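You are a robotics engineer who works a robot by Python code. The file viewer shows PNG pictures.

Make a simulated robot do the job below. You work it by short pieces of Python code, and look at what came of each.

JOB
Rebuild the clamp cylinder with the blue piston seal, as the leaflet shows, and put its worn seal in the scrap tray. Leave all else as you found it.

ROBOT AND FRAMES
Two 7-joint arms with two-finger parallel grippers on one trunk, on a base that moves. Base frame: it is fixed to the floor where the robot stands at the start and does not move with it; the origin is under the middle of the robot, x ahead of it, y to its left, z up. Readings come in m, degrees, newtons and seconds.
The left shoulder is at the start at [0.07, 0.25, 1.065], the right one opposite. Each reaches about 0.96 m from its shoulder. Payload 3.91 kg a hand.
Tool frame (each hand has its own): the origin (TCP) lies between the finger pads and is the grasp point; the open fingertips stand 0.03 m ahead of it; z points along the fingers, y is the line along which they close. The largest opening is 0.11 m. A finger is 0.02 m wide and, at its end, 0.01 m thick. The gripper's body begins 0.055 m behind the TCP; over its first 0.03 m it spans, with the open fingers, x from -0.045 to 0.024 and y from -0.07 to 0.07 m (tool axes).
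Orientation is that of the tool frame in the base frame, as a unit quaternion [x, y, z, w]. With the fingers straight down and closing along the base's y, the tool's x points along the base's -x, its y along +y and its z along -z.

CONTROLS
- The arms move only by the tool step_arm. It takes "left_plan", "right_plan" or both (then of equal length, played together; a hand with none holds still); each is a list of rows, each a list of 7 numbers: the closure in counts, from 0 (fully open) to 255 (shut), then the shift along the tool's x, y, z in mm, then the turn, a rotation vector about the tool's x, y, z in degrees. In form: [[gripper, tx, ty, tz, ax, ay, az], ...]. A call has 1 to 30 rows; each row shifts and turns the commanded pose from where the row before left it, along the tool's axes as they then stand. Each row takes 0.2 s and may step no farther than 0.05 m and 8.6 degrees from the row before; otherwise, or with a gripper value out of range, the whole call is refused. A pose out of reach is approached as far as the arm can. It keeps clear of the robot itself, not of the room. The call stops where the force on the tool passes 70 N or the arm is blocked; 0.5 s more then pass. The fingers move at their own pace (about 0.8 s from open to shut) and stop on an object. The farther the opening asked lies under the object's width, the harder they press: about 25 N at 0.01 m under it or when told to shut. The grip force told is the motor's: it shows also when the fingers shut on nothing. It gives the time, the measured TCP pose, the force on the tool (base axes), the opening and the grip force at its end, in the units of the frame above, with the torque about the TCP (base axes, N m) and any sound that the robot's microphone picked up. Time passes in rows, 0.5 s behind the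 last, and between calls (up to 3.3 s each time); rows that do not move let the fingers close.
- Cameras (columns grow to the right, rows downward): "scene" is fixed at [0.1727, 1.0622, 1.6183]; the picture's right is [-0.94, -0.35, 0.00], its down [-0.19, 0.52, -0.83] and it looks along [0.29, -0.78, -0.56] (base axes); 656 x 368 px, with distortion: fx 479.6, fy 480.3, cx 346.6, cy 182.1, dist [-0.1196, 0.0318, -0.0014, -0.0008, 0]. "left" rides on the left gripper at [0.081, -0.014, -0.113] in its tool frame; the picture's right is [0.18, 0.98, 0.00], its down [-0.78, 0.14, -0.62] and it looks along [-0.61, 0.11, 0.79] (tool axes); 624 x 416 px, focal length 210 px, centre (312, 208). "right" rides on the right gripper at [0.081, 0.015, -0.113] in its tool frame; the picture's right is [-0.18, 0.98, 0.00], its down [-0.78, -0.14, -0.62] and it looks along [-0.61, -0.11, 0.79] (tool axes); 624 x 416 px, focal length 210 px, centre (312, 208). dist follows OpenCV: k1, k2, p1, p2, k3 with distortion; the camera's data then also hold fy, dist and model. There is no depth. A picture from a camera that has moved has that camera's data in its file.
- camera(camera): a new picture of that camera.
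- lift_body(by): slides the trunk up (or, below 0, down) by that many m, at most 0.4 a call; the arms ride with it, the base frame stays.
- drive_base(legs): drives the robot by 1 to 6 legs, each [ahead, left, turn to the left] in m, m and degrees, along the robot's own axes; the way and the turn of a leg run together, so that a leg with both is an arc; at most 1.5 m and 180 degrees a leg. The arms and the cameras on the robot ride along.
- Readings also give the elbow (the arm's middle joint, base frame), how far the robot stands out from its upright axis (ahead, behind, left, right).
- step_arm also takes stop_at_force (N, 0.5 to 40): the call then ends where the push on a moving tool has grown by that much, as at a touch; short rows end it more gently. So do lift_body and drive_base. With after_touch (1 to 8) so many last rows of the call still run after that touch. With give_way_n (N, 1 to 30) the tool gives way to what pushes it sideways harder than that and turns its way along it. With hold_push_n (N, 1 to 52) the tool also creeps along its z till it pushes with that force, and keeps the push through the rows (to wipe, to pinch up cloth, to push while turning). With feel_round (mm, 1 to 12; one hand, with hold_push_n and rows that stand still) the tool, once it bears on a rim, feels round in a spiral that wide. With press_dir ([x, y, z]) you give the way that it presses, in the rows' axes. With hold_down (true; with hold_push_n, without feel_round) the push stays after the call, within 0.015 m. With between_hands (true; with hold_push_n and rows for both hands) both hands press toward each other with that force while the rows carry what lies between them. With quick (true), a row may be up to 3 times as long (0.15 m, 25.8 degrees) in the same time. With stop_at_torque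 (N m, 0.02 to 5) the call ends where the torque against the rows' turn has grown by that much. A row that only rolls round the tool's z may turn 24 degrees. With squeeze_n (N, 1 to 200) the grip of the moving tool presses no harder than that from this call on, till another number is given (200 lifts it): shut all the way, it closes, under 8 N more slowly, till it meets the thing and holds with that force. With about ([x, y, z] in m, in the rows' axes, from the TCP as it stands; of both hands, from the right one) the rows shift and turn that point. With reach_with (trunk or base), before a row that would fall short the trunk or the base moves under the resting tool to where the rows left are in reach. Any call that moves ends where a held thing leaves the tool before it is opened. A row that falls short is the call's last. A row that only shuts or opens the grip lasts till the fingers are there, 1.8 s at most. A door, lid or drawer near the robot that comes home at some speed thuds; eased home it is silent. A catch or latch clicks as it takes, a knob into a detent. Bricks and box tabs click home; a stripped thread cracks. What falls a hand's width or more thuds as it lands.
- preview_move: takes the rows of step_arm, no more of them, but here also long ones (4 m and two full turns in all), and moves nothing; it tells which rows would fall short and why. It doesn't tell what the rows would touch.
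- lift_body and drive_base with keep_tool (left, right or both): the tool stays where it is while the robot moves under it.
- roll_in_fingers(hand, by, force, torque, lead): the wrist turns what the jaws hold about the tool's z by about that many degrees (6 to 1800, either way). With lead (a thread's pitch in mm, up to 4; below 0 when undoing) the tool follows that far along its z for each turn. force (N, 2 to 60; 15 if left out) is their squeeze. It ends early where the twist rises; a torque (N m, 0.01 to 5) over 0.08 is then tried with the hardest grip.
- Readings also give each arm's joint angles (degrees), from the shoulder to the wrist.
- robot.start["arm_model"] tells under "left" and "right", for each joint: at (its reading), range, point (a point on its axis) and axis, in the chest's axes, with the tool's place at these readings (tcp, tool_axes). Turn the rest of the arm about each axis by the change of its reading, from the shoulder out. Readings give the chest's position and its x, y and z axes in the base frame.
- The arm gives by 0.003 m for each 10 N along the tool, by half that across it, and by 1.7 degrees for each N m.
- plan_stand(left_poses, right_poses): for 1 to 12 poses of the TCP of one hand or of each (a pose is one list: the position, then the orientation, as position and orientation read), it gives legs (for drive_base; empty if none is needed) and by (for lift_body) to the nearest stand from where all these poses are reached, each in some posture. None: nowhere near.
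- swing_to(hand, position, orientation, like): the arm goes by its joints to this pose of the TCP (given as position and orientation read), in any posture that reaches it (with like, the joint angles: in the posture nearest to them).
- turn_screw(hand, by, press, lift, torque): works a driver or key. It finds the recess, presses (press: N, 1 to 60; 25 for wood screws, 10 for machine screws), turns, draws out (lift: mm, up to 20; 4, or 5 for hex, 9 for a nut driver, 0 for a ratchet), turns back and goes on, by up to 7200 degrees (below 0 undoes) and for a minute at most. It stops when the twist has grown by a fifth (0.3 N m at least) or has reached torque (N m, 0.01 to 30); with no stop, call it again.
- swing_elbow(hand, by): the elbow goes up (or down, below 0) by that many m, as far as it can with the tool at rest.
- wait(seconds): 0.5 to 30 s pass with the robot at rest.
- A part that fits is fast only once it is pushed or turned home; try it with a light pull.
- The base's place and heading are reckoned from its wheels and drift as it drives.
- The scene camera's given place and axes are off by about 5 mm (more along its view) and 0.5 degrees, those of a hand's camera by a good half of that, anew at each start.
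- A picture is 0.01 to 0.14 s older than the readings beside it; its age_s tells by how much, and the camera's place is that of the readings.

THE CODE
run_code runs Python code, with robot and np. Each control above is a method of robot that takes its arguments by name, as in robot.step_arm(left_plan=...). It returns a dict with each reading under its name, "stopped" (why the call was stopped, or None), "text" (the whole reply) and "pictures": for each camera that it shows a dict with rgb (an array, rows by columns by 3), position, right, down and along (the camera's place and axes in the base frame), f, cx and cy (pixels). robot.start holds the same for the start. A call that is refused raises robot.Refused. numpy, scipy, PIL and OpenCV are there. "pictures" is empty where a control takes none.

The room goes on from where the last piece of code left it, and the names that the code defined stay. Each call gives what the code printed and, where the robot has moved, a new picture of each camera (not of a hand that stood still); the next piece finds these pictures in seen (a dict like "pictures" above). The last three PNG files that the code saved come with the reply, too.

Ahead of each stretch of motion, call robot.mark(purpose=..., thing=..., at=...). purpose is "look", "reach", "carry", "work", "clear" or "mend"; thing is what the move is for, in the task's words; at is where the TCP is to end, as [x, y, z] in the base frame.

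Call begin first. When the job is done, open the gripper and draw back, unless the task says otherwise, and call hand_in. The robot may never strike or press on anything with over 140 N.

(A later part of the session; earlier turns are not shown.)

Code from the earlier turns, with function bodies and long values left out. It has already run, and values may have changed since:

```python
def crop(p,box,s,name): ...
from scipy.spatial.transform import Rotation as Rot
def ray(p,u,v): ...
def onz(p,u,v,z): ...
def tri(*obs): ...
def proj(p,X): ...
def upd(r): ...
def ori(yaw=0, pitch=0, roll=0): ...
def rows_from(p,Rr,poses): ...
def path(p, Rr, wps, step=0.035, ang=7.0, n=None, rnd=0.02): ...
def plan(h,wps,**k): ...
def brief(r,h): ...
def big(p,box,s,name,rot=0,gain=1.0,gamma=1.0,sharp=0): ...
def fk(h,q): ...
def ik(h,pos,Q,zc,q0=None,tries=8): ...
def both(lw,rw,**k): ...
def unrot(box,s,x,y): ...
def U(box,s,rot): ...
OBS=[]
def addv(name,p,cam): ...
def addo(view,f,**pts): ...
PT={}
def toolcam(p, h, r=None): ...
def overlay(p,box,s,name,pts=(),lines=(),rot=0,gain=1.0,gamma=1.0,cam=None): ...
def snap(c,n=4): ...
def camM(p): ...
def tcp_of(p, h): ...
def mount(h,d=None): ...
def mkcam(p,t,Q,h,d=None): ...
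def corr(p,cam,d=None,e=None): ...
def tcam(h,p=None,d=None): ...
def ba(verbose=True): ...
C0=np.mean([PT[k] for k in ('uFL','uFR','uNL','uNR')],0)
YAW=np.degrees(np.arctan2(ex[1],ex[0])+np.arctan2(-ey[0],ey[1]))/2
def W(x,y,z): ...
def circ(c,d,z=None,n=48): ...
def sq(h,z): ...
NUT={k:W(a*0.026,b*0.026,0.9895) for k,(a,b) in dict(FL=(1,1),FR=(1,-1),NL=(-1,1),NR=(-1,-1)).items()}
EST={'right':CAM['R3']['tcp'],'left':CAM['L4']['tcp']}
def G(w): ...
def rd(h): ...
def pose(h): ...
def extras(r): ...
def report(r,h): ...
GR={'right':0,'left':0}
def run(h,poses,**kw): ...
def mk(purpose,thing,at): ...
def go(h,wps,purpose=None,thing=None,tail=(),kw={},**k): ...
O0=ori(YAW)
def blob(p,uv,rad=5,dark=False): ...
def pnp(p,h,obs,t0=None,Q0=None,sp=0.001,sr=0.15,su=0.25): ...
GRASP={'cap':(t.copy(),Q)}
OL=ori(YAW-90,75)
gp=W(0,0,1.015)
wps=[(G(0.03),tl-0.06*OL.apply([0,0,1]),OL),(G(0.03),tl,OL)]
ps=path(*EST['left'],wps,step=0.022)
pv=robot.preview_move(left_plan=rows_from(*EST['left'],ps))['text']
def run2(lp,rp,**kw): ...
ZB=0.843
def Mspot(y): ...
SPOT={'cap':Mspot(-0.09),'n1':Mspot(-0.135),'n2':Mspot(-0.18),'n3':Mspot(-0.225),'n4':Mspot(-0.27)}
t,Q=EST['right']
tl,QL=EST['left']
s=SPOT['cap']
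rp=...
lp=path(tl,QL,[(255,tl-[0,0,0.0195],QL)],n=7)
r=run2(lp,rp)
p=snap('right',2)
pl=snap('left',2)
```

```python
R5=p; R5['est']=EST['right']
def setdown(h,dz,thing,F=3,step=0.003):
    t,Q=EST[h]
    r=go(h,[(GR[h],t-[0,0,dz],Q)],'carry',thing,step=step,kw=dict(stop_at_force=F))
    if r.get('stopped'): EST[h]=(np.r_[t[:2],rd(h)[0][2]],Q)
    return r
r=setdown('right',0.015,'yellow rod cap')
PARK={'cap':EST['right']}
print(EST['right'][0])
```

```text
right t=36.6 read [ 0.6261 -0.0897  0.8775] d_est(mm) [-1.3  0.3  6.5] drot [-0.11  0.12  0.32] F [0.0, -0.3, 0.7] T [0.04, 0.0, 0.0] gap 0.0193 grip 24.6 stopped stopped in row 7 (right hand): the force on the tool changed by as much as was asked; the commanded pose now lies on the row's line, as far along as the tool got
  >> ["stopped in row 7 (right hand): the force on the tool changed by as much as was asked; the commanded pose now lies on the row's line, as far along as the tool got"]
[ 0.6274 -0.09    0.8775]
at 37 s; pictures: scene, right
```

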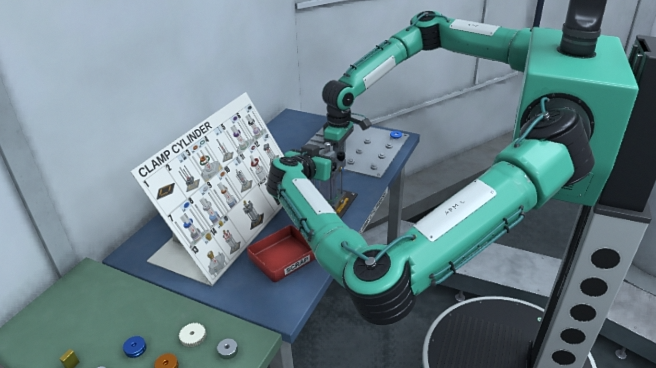

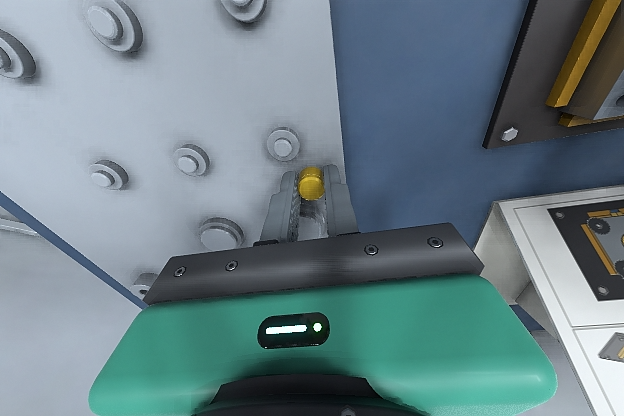

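```python
t,Q=EST['right']; tl,QL=EST['left']
mk('clear','yellow rod cap',t)
r=run2([(G(0.024),tl,QL)],[(G(0.036),t,Q)])
OBSL=(np.array([0.588,0.262,1.02]),ori(YAW-90,65))
lp=path(tl,QL,[(G(0.03),tl-0.05*QL.apply([0,0,1]),QL),(0,*OBSL)],step=0.028)
rp=path(t,Q,[(G(0.036),t+[0,0,0.08],O0),(G(0.04),np.array([0.60,-0.04,1.07]),O0),(G(0.04),W(0,0,1.075),O0),(G(0.04),W(0,0,1.03),O0)],step=0.032,rnd=0.03)
mk('reach','brass bushing',W(0,0,1.03))
r=run2(lp,rp)
p=snap('right',3); pl=snap('left',3)
cam=mkcam(p,*EST['right'],'right')
ln=[circ(C0,0.028,0.979),circ(C0,0.014,1.018)]+[circ(n,0.020,0.989) for n in NUT.values()]
overlay(p,(235,60,385,240),6,'a.png',(),ln,180,cam=cam,gamma=0.7); big(pl,(230,0,400,240),5,'b.png',180)
```

```text
left t=37.1 read [0.5814 0.1325 1.0041] d_est(mm) [-1.3  0.4  2.4] drot [-0.23  0.    0.01] F [0.0, 0.9, 0.7] T [-0.03, 0.01, -0.03] gap 0.0241 grip 0.1 stopped None
right t=37.1 read [ 0.6276 -0.0904  0.8763] d_est(mm) [ 0.2 -0.4 -1.2] drot [0.   0.11 0.21] F [-0.5, -0.6, -0.2] T [0.03, 0.02, 0.0] gap 0.0359 grip 0.1 stopped None
left t=40.5 read [0.5853 0.2619 1.0211] d_est(mm) [-2.7 -0.1  1.1] drot [-0.34 -0.14  0.28] F [-0.5, -0.4, -0.3] T [0.01, -0.01, -0.02] gap 0.1097 grip 0.0 stopped None
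right t=40.5 read [0.5801 0.1094 1.0287] d_est(mm) [-1.4  0.5 -1.3] drot [-0.11  0.    0.32] F [0.3, -1.0, -0.1] T [-0.01, 0.0, 0.0] gap 0.0402 grip 0.0 stopped None
at 41 s; pictures: scene, right, left, a.png, b.png
```

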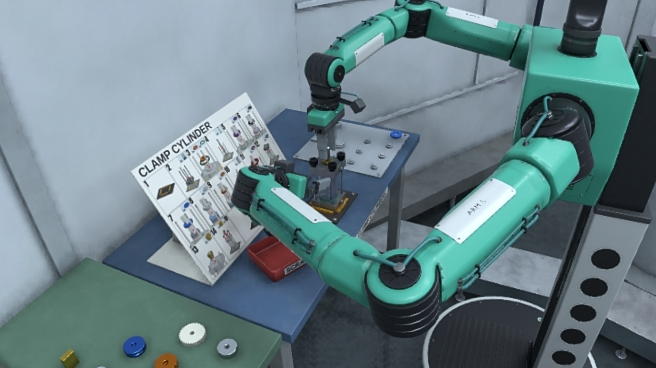

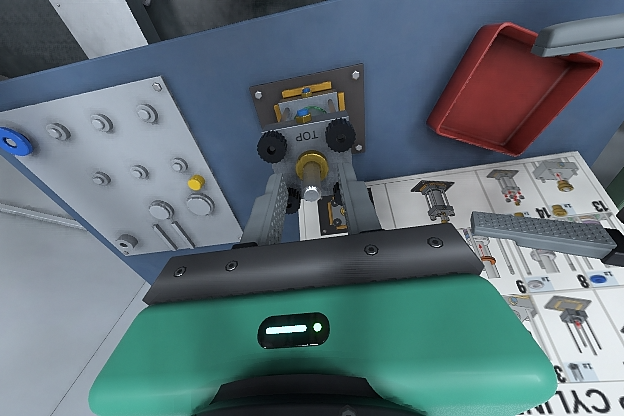

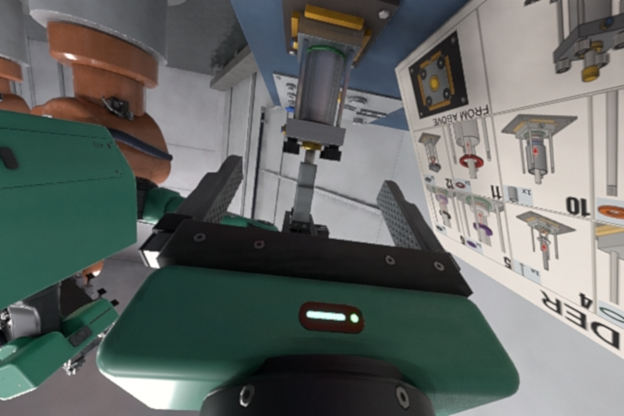

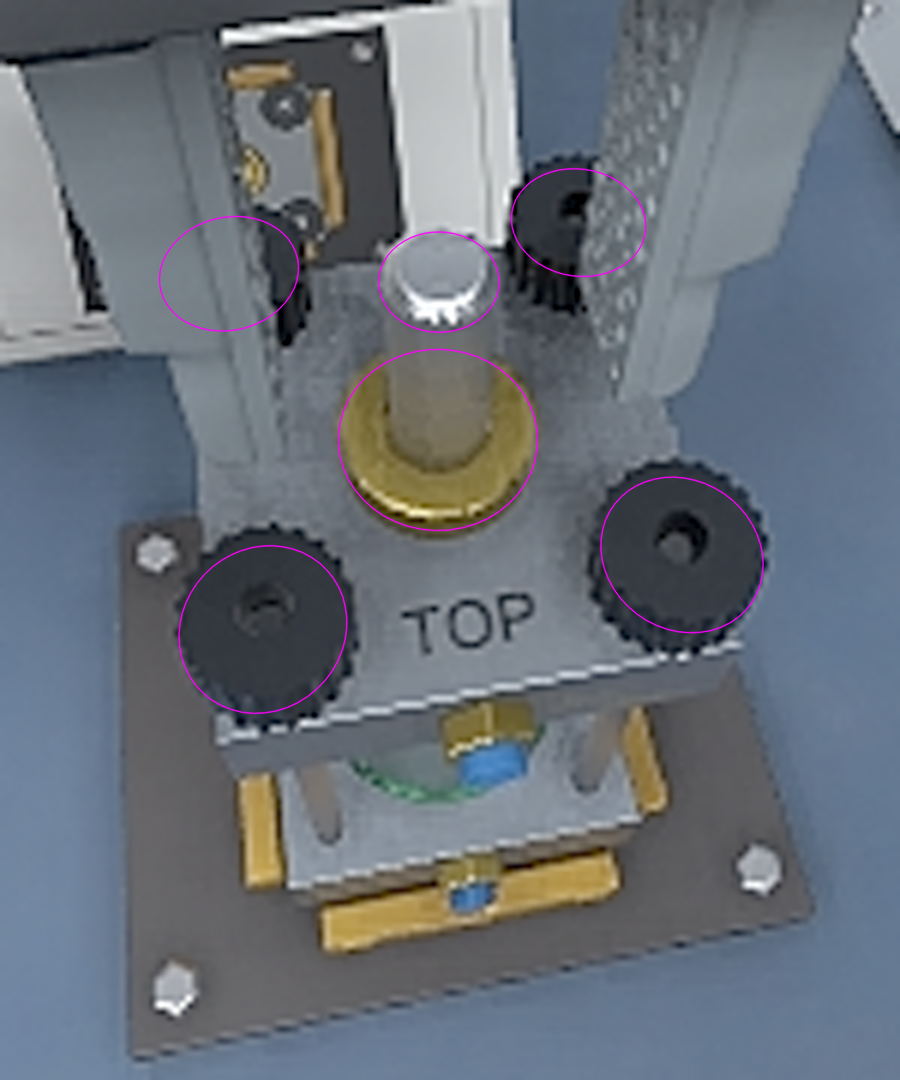

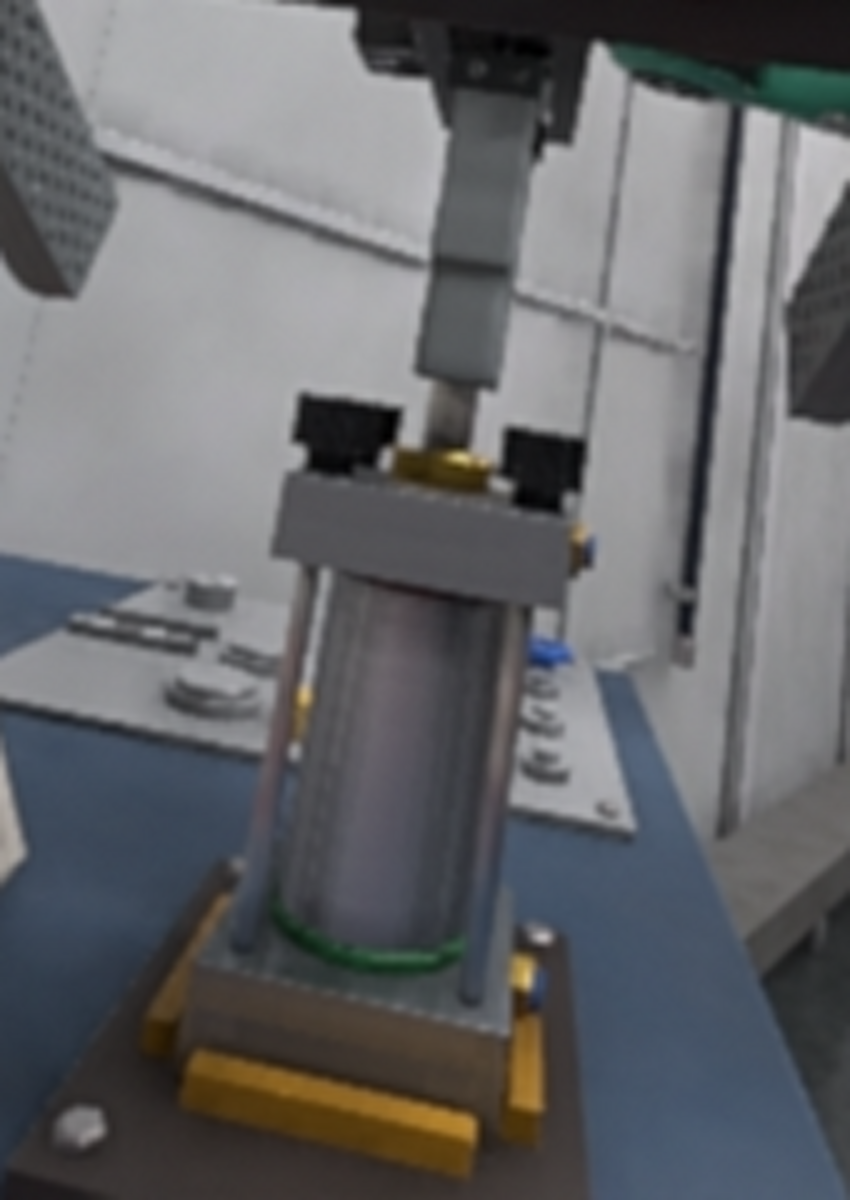

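```python
f=U((235,60,385,240),6,1)
def screws(p,h,keys,rad=4,cam=None):
    cam=cam or mkcam(p,*EST[h],h); out=[]
    for k in keys:
        uv=proj(cam,PT[k])[0]; b=blob(p,uv,rad)
        if b is not None and np.hypot(*(np.array(b)-uv))<4: out.append((k,b))
    return out
obs=[('uNL',f(265,605)),('uNR',f(680,538))]+screws(p,'right',('nFL','nNR','nNL'))
tq=pnp(p,'right',obs); EST['right']=tq
cam=mkcam(p,*tq,'right'); print('rod top',onz(cam,*f(439,268),1.018),onz(cam,*f(439,268),1.020))
addv('R6',p,'right')
for k,o in obs: OBS.append(('R6',k,*o))
tg=W(0,0,1.002)
r=go('right',[(G(0.04),tg,O0)],'reach','brass bushing',step=0.01,tail=[255])
GRASP['bush']=EST['right']
r=go('right',[(255,tg+[0,0,0.008],O0)],'work','brass bushing',step=0.002,kw=dict(stop_at_force=5))
p=snap('right',2); pl=snap('left',3)
big(p,(235,80,385,240),6,'a.png',180); big(pl,(250,0,380,200),6,'b.png',180)
```

```text
pnp d(mm) [-1.51  0.47 -1.05] drot [-0.1  -0.23  0.21] sd [0.26 0.18 0.53] res [ 0.1 -0.2 -0.1 -0.  -0.  -0.6 -0.1  0.6  0.2  0.3]
rod top [0.581  0.1091 1.018 ] [0.5796 0.1094 1.02  ]
right t=42.1 read [0.5819 0.1088 1.0007] d_est(mm) [ 0.4 -0.1 -1.3] drot [ 0.12  0.34 -0.14] F [-0.6, -0.1, 1.5] T [-0.03, 0.03, -0.02] gap 0.0271 grip 24.9 stopped None
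right t=43.8 read [0.5831 0.1074 1.0097] d_est(mm) [ 1.6 -1.5 -0.3] drot [ 0.12  0.34 -0.14] F [-1.0, -0.1, -1.0] T [0.02, -0.01, 0.0] gap 0.0271 grip 24.8 stopped None
at 44 s; pictures: scene, right, a.png, b.png
```

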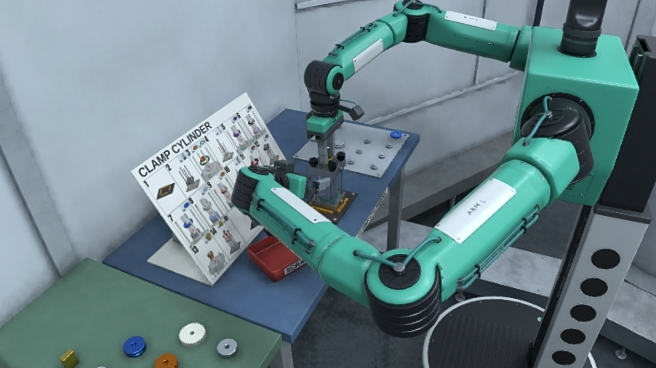

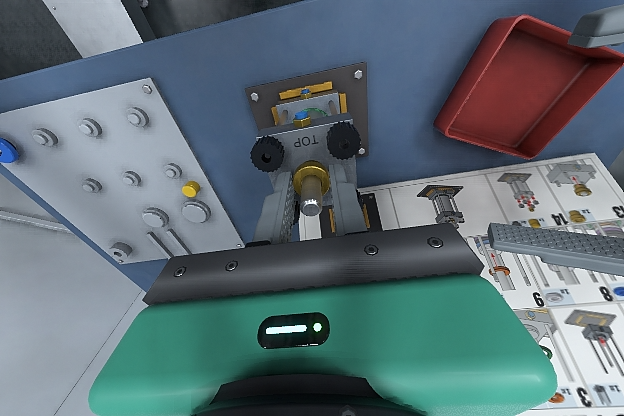

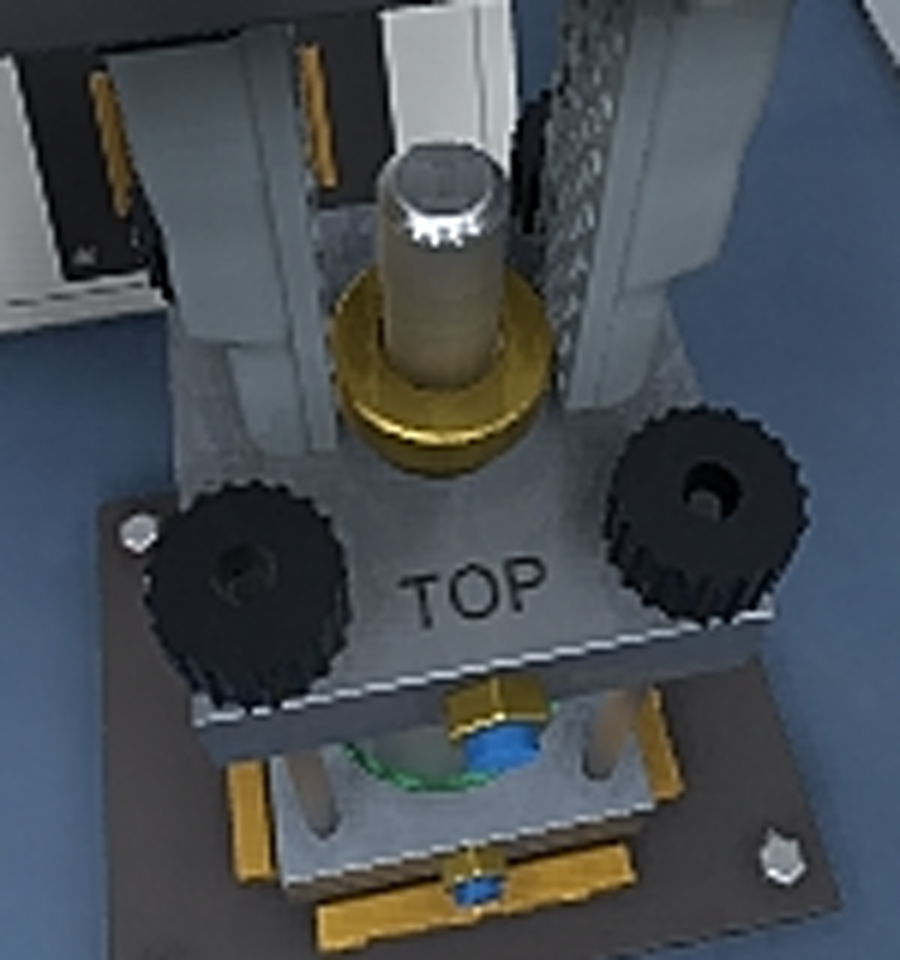

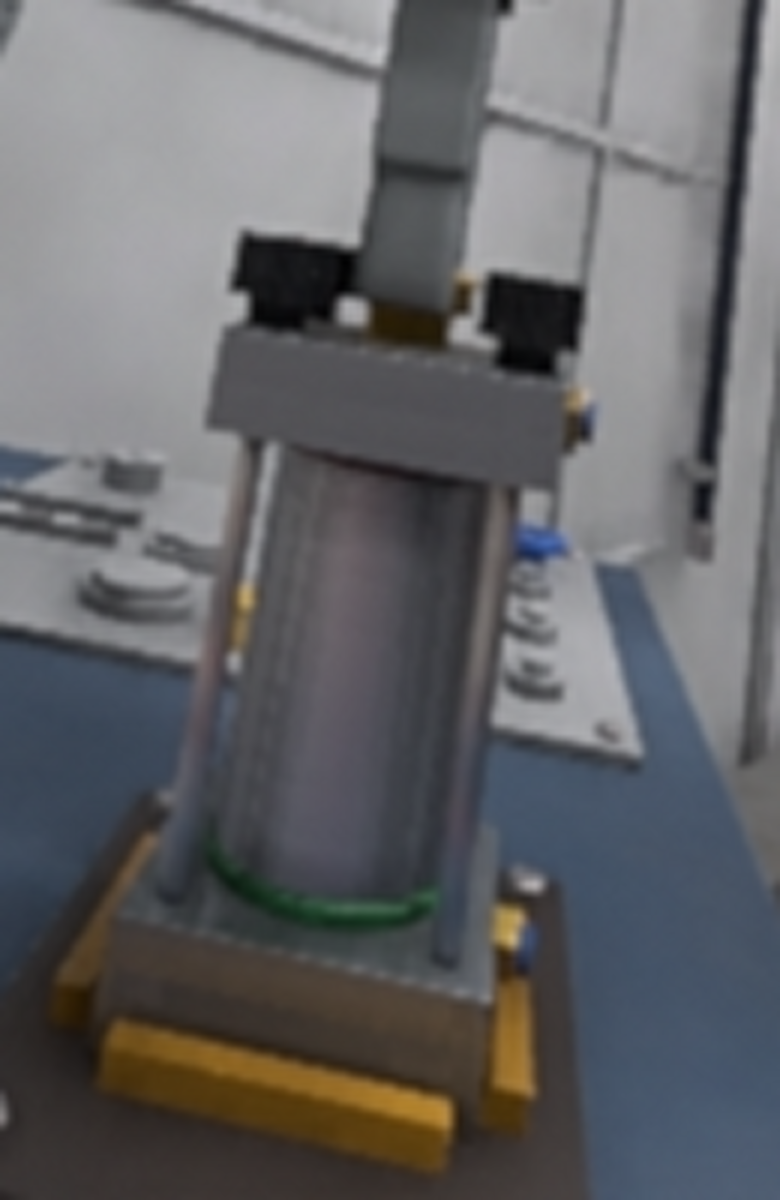

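```python
t,Q=EST['right']
r=go('right',[(255,W(0,0,1.083),O0)],'carry','brass bushing',step=0.012)
p=snap('right',2); pl=snap('left',3)
obsL=screws(pl,'left',('nFL','nNL'),4); print(obsL)
camL=corr(pl,'left')
ln=[circ(C0,0.014,1.018),circ(C0,0.028,0.979+0.081),circ(C0,0.020,0.952+0.081),sq(0.035,0.970),sq(0.035,0.950),sq(0.035,0.866)]
big(p,(235,80,385,240),6,'a.png',180); overlay(pl,(250,30,380,230),6,'b.png',(),ln,180,cam=camL)
```

```text
right t=45.8 read [0.5833 0.1083 1.0835] d_est(mm) [ 1.8 -0.6  0.5] drot [ 0.12  0.34 -0.14] F [-0.4, -0.1, -0.6] T [0.0, 0.01, -0.01] gap 0.0271 grip 24.6 stopped None
[('nFL', (np.float64(381.1618306849191), np.float64(13.342448572492112)))]
at 46 s; pictures: scene, right, a.png, b.png
```

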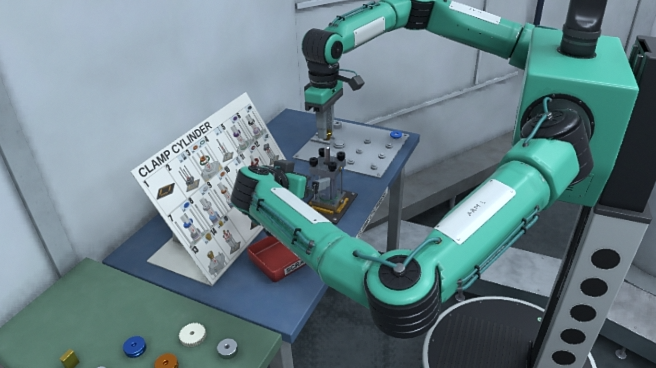

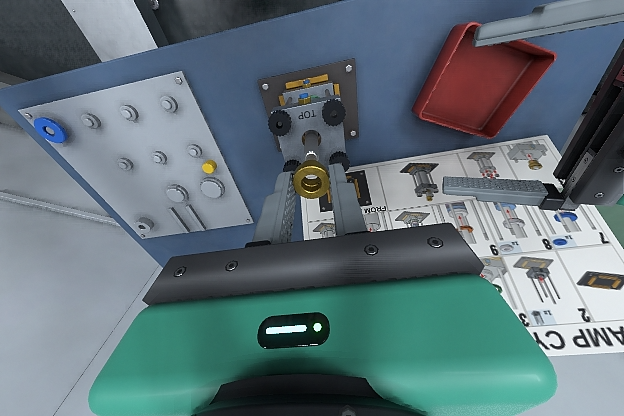

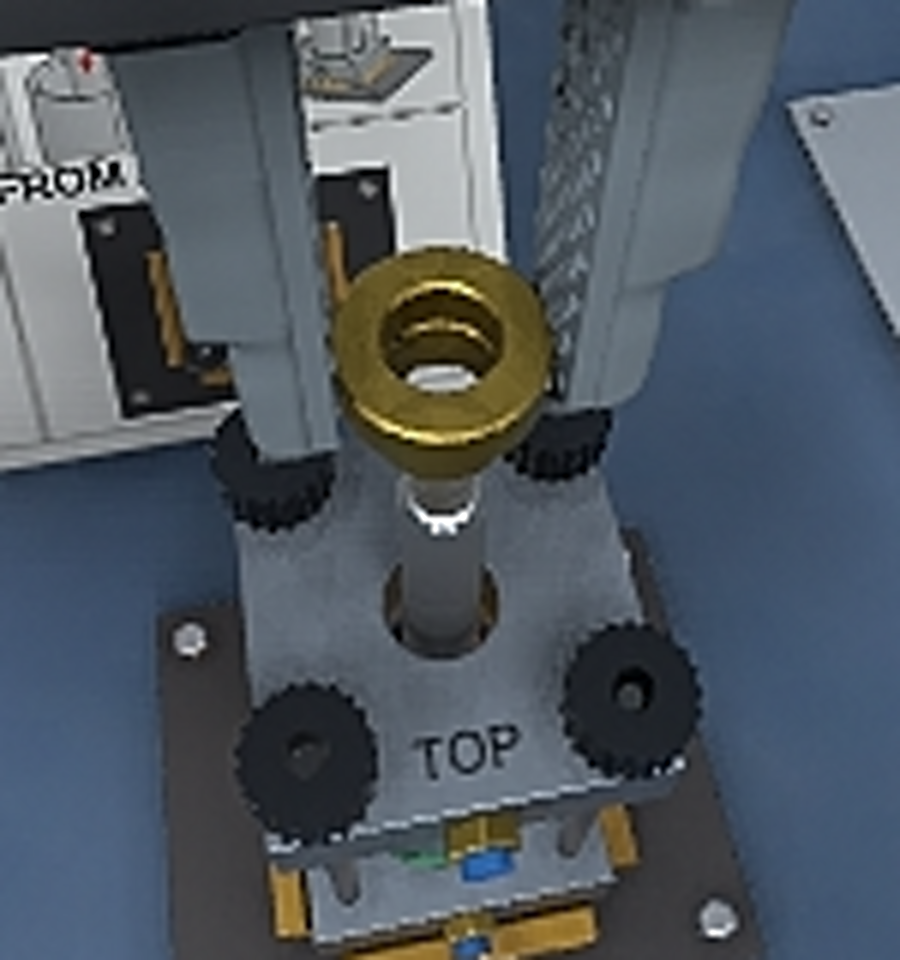

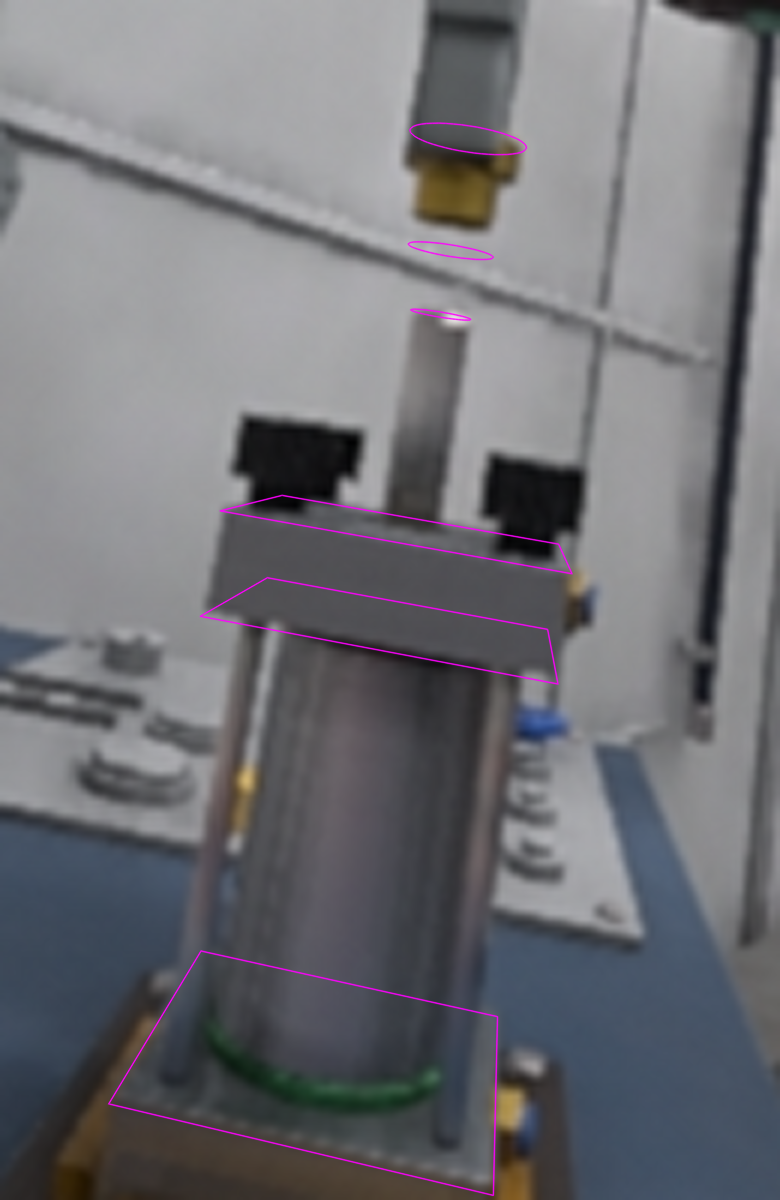

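```python
REF={'bush':p}
SPOT['bush']=np.array([0.586,-0.298,ZB])
def carry_to(spot,below,thing,via=None,Q=None,hover=0.008,step=0.035):
    t,Q0=EST['right']; Q=Q or O0; g=GR['right']
    wps=(via or [])+[(g,spot+[0,0.02,below+0.09],Q),(g,spot+[0,0,below+0.04],Q),(g,spot+[0,0,below+hover],Q)]
    mk('carry',thing,spot+[0,0,below]); return go('right',wps,step=step,rnd=0.04)
t,Q=EST['right']
r=carry_to(SPOT['bush'],0.043,'brass bushing',via=[(255,np.array([0.583,0.02,1.085]),O0)])
r=setdown('right',0.015,'brass bushing'); PARK['bush']=EST['right']; print(EST['right'][0])
p=snap('right',3); R7=p
big(p,(150,20,480,240),4,'a.png',180)
```

```text
right t=50.0 read [ 0.5864 -0.299   0.8924] d_est(mm) [ 0.4 -1.  -1.6] drot [ 0.12  0.34 -0.14] F [-0.1, 0.9, 0.7] T [-0.02, -0.01, 0.01] gap 0.0271 grip 25.1 stopped None
right t=51.4 read [ 0.5864 -0.2982  0.8886] d_est(mm) [ 0.4 -0.2  9.6] drot [ 0.12  0.34 -0.14] F [-0.2, 0.4, -0.1] T [0.0, -0.02, -0.01] gap 0.0271 grip 25.6 stopped stopped in row 4 (right hand): the force on the tool changed by as much as was asked; the commanded pose now lies on the row's line, as far along as the tool got
  >> ["stopped in row 4 (right hand): the force on the tool changed by as much as was asked; the commanded pose now lies on the row's line, as far along as the tool got"]
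[ 0.586  -0.298   0.8886]
at 51 s; pictures: scene, right, a.png
```

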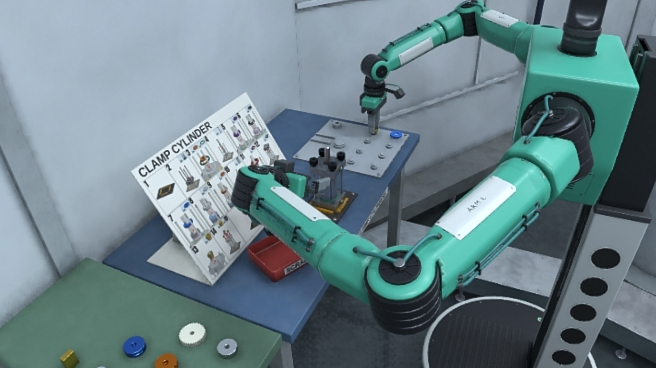

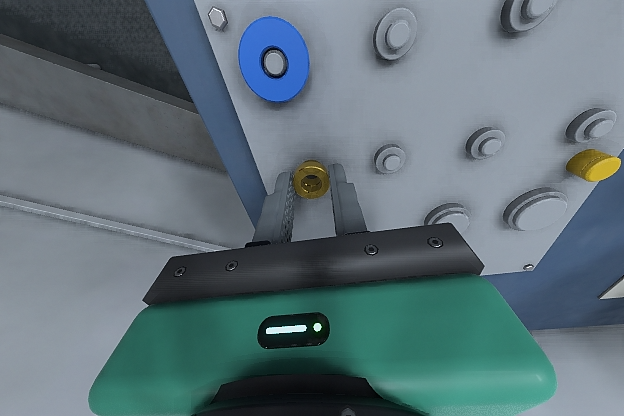

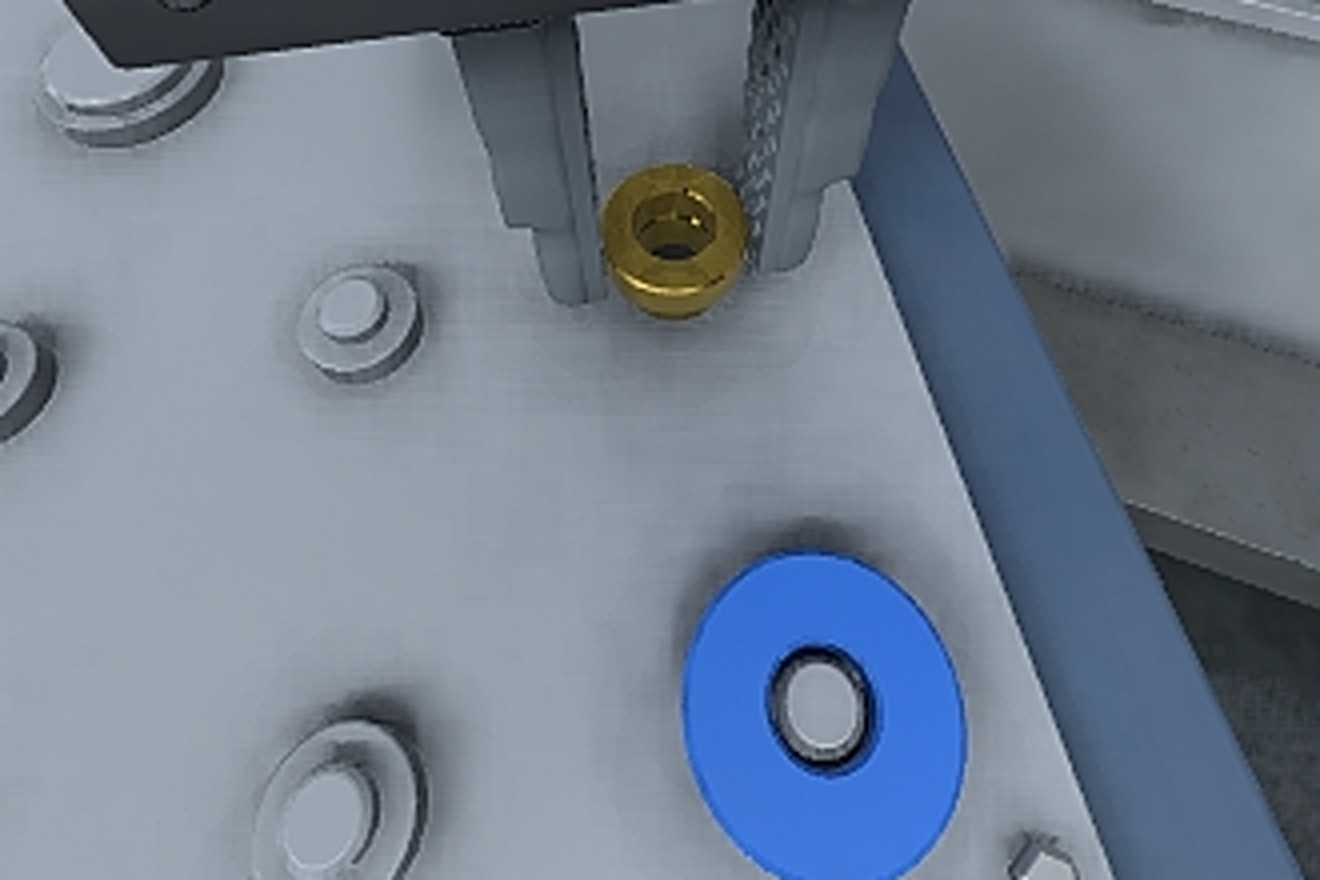

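```python
def release_go(w,thing,wps,thing2,step=0.035,up=0.06,rnd=0.035):
    t,Q=EST['right']; mk('clear',thing,t+[0,0,up]); run('right',[(G(w),t,Q)])
    mk('reach',thing2,wps[-1][1]); return go('right',[(G(w),t+[0,0,up],Q)]+wps,step=step,rnd=rnd)
n=NUT['NR']
r=release_go(0.042,'brass bushing',[(G(0.032),np.r_[n[0],n[1]-0.07,1.045],O0),(G(0.032),np.r_[n[:2],1.045],O0),(G(0.032),np.r_[n[:2],1.025],O0)],'thumb nut')
p=snap('right',3)
cam=mkcam(p,*EST['right'],'right')
ln=[circ(C0,0.014,1.018)]+[circ(n,0.020,0.989) for n in NUT.values()]
overlay(p,(265,60,435,240),6,'a.png',(),ln,180,cam=cam,gamma=0.6)
```

```text
right t=52.0 read [ 0.5863 -0.2984  0.8888] d_est(mm) [ 0.3 -0.4  0.2] drot [ 0.13  0.45 -0.25] F [0.2, 0.7, 0.2] T [0.0, 0.02, 0.03] gap 0.042 grip 0.0 stopped None
right t=56.1 read [0.5554 0.0837 1.0235] d_est(mm) [ 1.3 -0.7 -1.5] drot [ 0.01  0.34 -0.25] F [0.3, -0.8, 0.2] T [0.01, -0.01, -0.03] gap 0.032 grip 0.1 stopped None
at 56 s; pictures: scene, right, a.png
```

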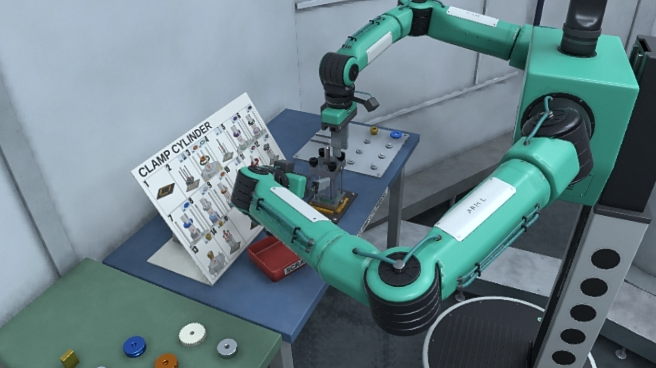

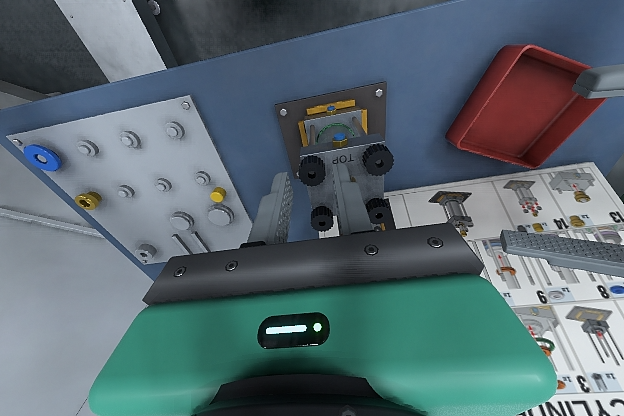

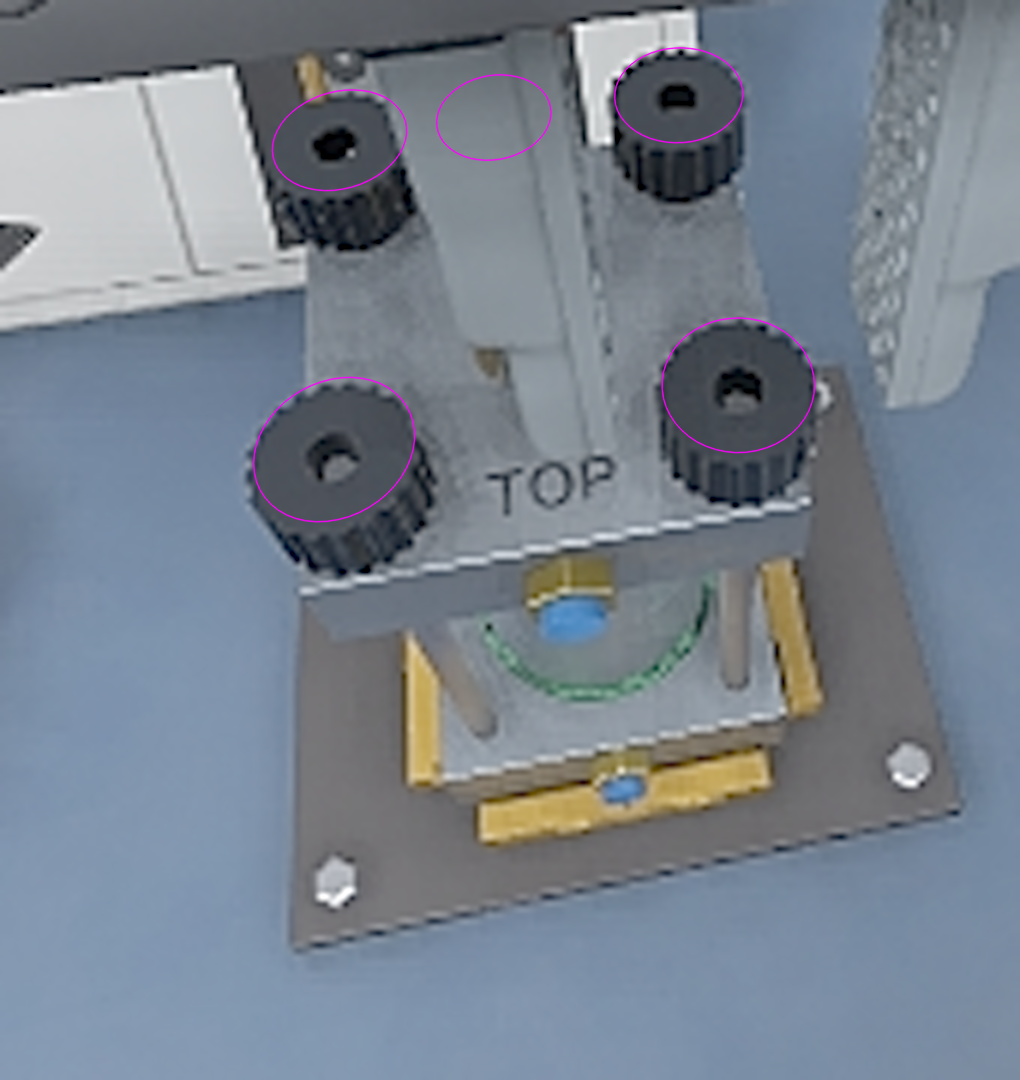

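```python
f=U((265,60,435,240),6,1)
obs=[('uNL',f(334,457)),('uNR',f(739,388)),('uFL',f(335,145)),('uFR',f(677,98))]+screws(p,'right',('nNR','nNL'))
addv('R8',p,'right')
for k,o in obs: OBS.append(('R8',k,*o))
addv('R7',R7,'right'); addo('R7',U((150,20,480,240),4,1),A4=(824,706),A3=(325,818),B3=(350,309))
addv('R5',R5,'right'); addo('R5',U((215,80,405,240),6,1),B1=(714,580)); OBS.append(('R5','nFR',*blob(R5,(499,130),8)))
ba(False)
C0=np.mean([PT[k] for k in ('uFL','uFR','uNL','uNR')],0)
ex=(PT['uFL']+PT['uFR']-PT['uNL']-PT['uNR'])/2; ey=(PT['uFL']+PT['uNL']-PT['uFR']-PT['uNR'])/2
print(C0,np.degrees(np.arctan2(ex[1],ex[0])+np.arctan2(-ey[0],ey[1]))/2,np.linalg.norm(ex),np.linalg.norm(ey),[PT[k] for k in ('uFL','uFR','uNL','uNR')])
NUT={k:W(a*0.026,b*0.026,C0[2]) for k,(a,b) in dict(FL=(1,1),FR=(1,-1),NL=(-1,1),NR=(-1,-1)).items()}
EST['right']=pnp(p,'right',obs)
n=NUT['NR']
r=go('right',[(G(0.03),np.r_[n[:2],1.008],O0)],'reach','thumb nut',step=0.008)
mk('work','thumb nut',np.r_[n[:2],1.008])
r=upd(robot.roll_in_fingers(hand='right',by=-90,force=25,torque=0.5,lead=-0.8)); print(r['text'])
```

```text
left [-1.   0.1 -3.1] [ 0.01  0.04 -0.04] sd [0.4 0.4 0.4] [0.11 0.1  0.08]
right [ 1.2 -3.   0.6] [-0.06  0.01 -0.06] sd [0.3 0.3 0.3] [0.09 0.07 0.06]
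scene [2.2 2.4 4.4] [-0.26 -0.21  0.23] sd [2.7 2.8 3.4] [0.12 0.11 0.16]
R0 rms 0.28 worst B2 [-0.1  0.7] [ 0.  -0.1  0.1] [0.   0.01 0.02]
R1 rms 0.22 worst A3 [-0.2  0.7] [-0.3 -0.3 -0.1] [ 0.04  0.02 -0.01]
R2 rms 0.15 worst C2 [-0.3  0.4] [ 0.   0.5 -0.7] [-0.03  0.06 -0.04]
R3 rms 0.2 worst nNR [-0.2 -0.7] [-0.2 -0.2  0.5] [-0.05  0.1   0.08]
L0 rms 0.29 worst bNL [-1.   0.1] [ 0.1 -0.3  0.9] [ 0.04 -0.05 -0.01]
L4 rms 0.18 worst cNL [0.3 0.1] [-0.1 -0.  -0.8] [ 0.07  0.03 -0.03]
S rms 0.2 worst A4 [0.  0.5] [ 0. -0. -0.] [ 0.  0. -0.]
R4 rms 0.13 worst uNL [0.1 0.2] [0.4 0.4 0.1] [ 0.03 -0.02 -0.02]
R6 rms 0.21 worst uNL [ 0.  -0.4] [-0.5 -0.1 -0.4] [-0.03 -0.13  0.06]
R8 rms 0.14 worst uNR [ 0.  -0.4] [ 0.6 -0.2  0.6] [ 0.01 -0.05 -0.04]
R7 rms 0.17 worst A3 [-0.  -0.3] [-0.1  0.   0.1] [0.01 0.   0.04]
R5 rms 0.1 worst B1 [ 0.1 -0.1] [ 0.1  0.3 -0.1] [ 0.03 -0.01 -0.1 ]
[0.5814 0.1088 0.9892] -2.957582045461242 0.05192267693474143 0.05166743458052883 [array([0.6087, 0.1334, 0.9891]), array([0.6059, 0.0816, 0.9891]), array([0.5568, 0.1357, 0.9895]), array([0.554 , 0.0844, 0.9893])]
pnp d(mm) [ 1.44 -0.41 -0.48] drot [ 0.07  0.11 -0.22] sd [0.31 0.15 0.34] res [-0.1  0.4  0.2 -0.3 -0.1  0.1  0.  -0.1 -0.  -0.1 -0.  -0.1]
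right t=57.4 read [0.5556 0.0829 1.0076] d_est(mm) [ 1.6 -1.3 -0.4] drot [-0.22  0.46  0.21] F [-0.2, -0.1, -0.4] T [-0.01, -0.02, 0.0] gap 0.03 grip 0.0 stopped None
time: 63.7
left_position: [0.5867, 0.2615, 1.0225]
left_orientation: [0.61, 0.581, -0.39, 0.373]
left_ft_force: [0.4, -0.8, 0.3]
left_mean force: [-0.14, 0.07, -0.17]
left_ft_torque: [-0.01, -0.05, -0.01]
left_finger_gap: 0.1097
left_grip_force: 0.1
left_joint angles: [65.1, 62.2, -69.8, 93.0, 141.9, -65.6, -80.1]
left_elbow: [0.2575, 0.5946, 1.1175]
right_position: [0.5549, 0.0841, 1.0086]
right_orientation: [-0.689, 0.725, 0.001, -0.002]
right_ft_force: [-0.4, 0.6, -0.1]
right_mean force: [0.66, 0.06, 0.8]
right_ft_torque: [0.0, -0.04, 0.01]
right_finger_gap: 0.0321
right_grip_force: 0.1
right_joint angles: [85.5, 6.7, -83.8, 87.5, 85.3, -95.5, -6.7]
right_elbow: [0.4707, -0.2782, 1.1659]
trunk travel left (down, up): [-0.632, 0.308]
robot x, y, heading: [0.0013, -0.0007, -0.1]
stands out: [0.659, 0.29, 0.675, 0.339]
chest position: [0.0038, 0.0024, 1.1958]
chest axes: [[1.0, 0.0, -0.004], [0.0, 1.0, -0.0017], [0.004, 0.0017, 1.0]]
fingers rolled: -90.0
strokes: 2
at 64 s; pictures: scene, right
```

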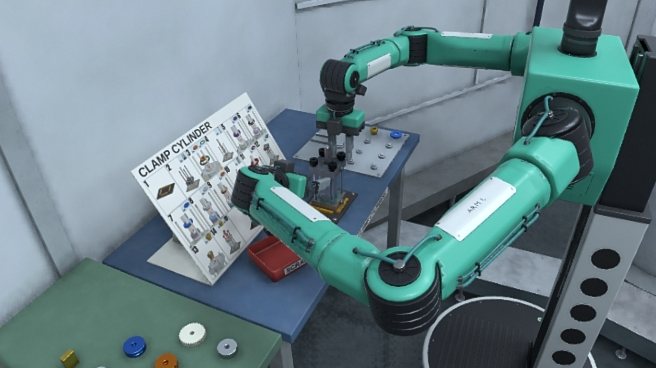

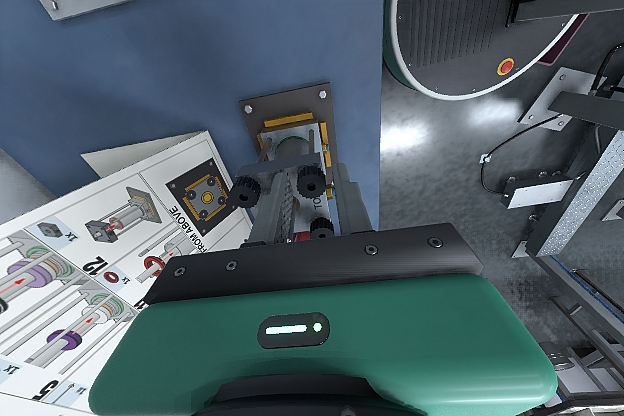

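```python
def yaw_of(Q): 
    x=Q.apply([0,1,0]); return np.degrees(np.arctan2(-x[0],x[1]))
def sync(h='right',xy=None):
    t,Q=rd(h)
    if xy is not None: t=np.r_[xy[:2],t[2]]
    EST[h]=(t,ori(yaw_of(Q)))
def rollto(yaw,g,pos=None,maxstep=22):
    t,Q=EST['right']; y0=yaw_of(Q); d=(yaw-y0+180)%360-180; N=max(1,int(np.ceil(abs(d)/maxstep)))
    return [(g,t,Q*Rot.from_euler('z',-d*(i+1)/N,degrees=True)) for i in range(N)]
def roll(by,**k):
    r=upd(robot.roll_in_fingers(hand='right',by=by,**k)); t,Q=rd('right')
    print('t',r['time'],'pos',t,'yaw',round(yaw_of(Q),1),'gap',r['right_finger_gap'],'F',r['right_ft_force'],'T',r['right_ft_torque'],'stopped',r['stopped']); extras(r); return r
LA=snap('left',4)
sync('right',NUT['NR'])
r=run('right',rollto(-15,G(0.03)))
r=roll(-180,force=25,torque=0.5,lead=-0.8); sync('right',NUT['NR'])
LB=snap('left',4); p=snap('right',2)
a=np.hstack([LA['rgb'][120:190,265:350],LB['rgb'][120:190,265:350]]); big(a,(0,0,170,70),8,'a.png',180,gamma=0.6)
big(p,(235,120,385,240),7,'b.png',180,gamma=0.6)
```

```text
right t=65.3 read [0.5549 0.0836 1.0089] d_est(mm) [ 0.9 -0.6  0.3] drot [-0.04  0.58 -0.17] F [-0.1, -0.4, 0.0] T [0.0, 0.01, -0.01] gap 0.03 grip 0.1 stopped None
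t 74.8 pos [0.555  0.0838 1.0092] yaw 165.3 gap 0.0314 F [0.5, 0.2, 0.2] T [0.01, 0.02, 0.01] stopped None
  >> ['fingers rolled: -180.0', 'strokes: 2']
at 75 s; pictures: scene, right, a.png, b.png
```

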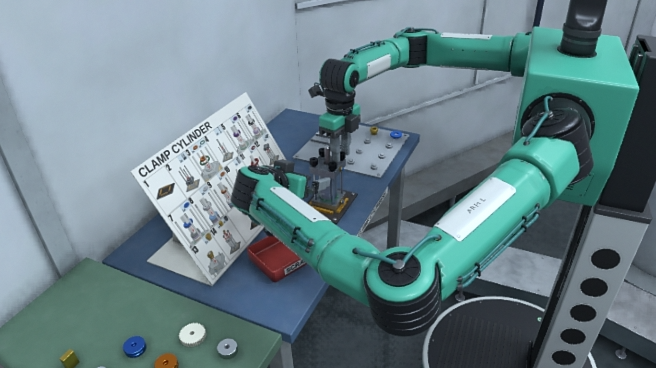

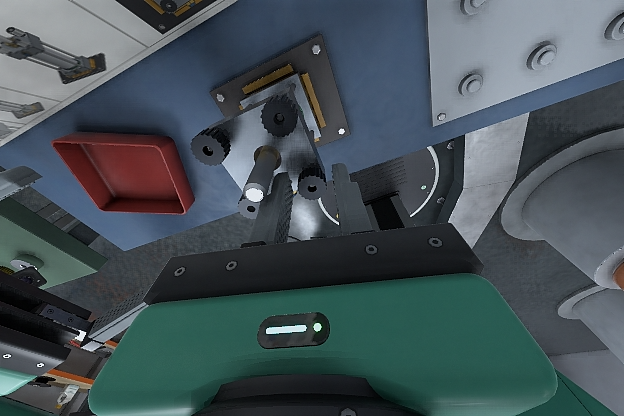

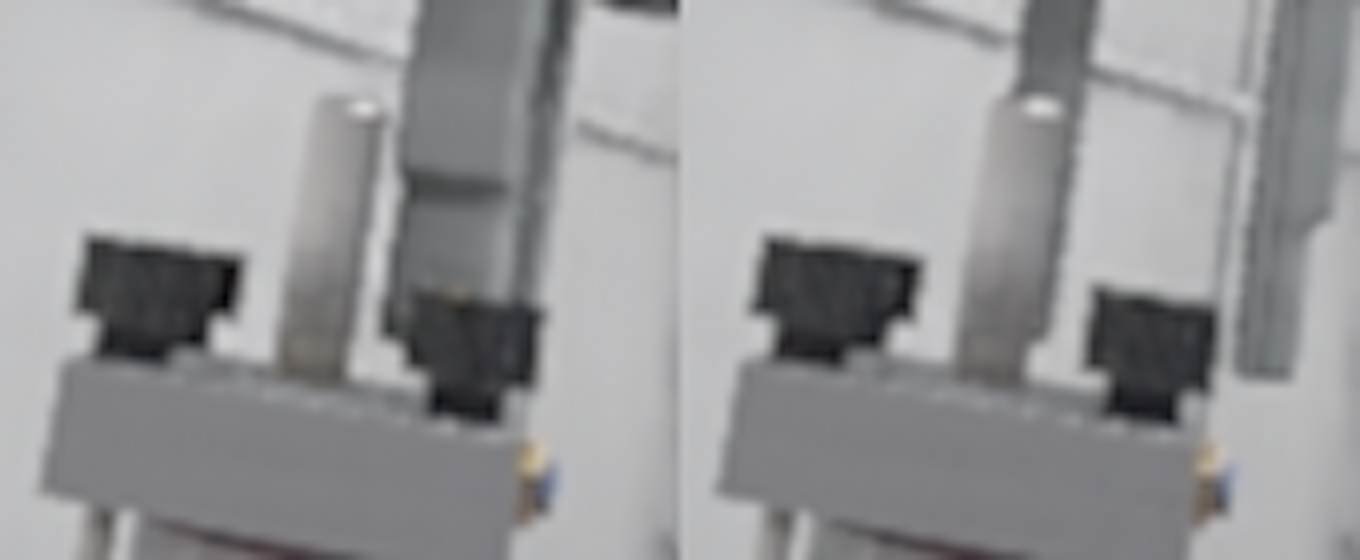

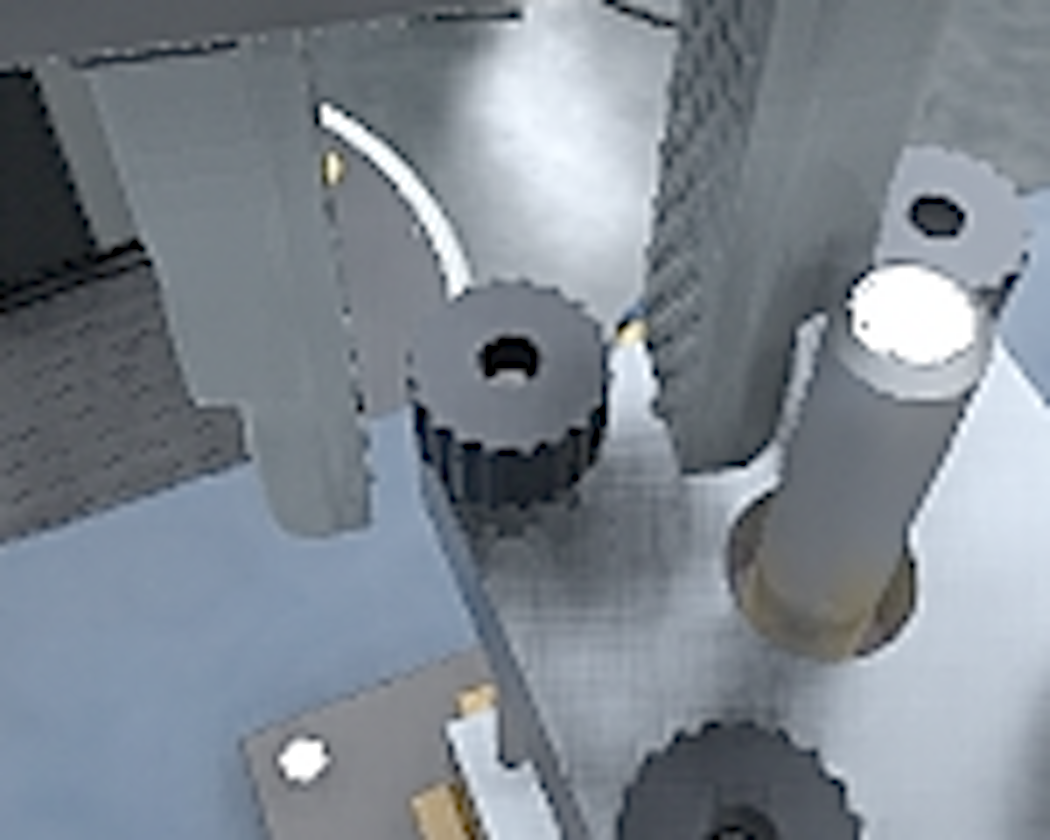

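```python
R9=p; f=U((235,120,385,240),7,1)
cam=corr(p,'right')
obs=[('uNL',f(937,215))]+screws(p,'right',('nNL','nNR','nFR','bNL'),4,cam)
print(obs)
overlay(p,(180,30,480,230),4.5,'a.png',[PT[k] for k in ('uNL','uFL','uFR','uNR','nNL','nNR','nFR','nFL','bNL','A1','A2','B1')],(),0,cam=cam,gamma=0.6)
```

```text
[('uNL', (250.57142857142858, 208.71428571428572)), ('nNR', (np.float64(341.07803678753487), np.float64(130.9787682878347))), ('nFR', (np.float64(316.1633079054583), np.float64(50.8492542443122))), ('bNL', (np.float64(441.6146995036789), np.float64(117.36026638637355)))]
at 75 s; pictures: a.png
```

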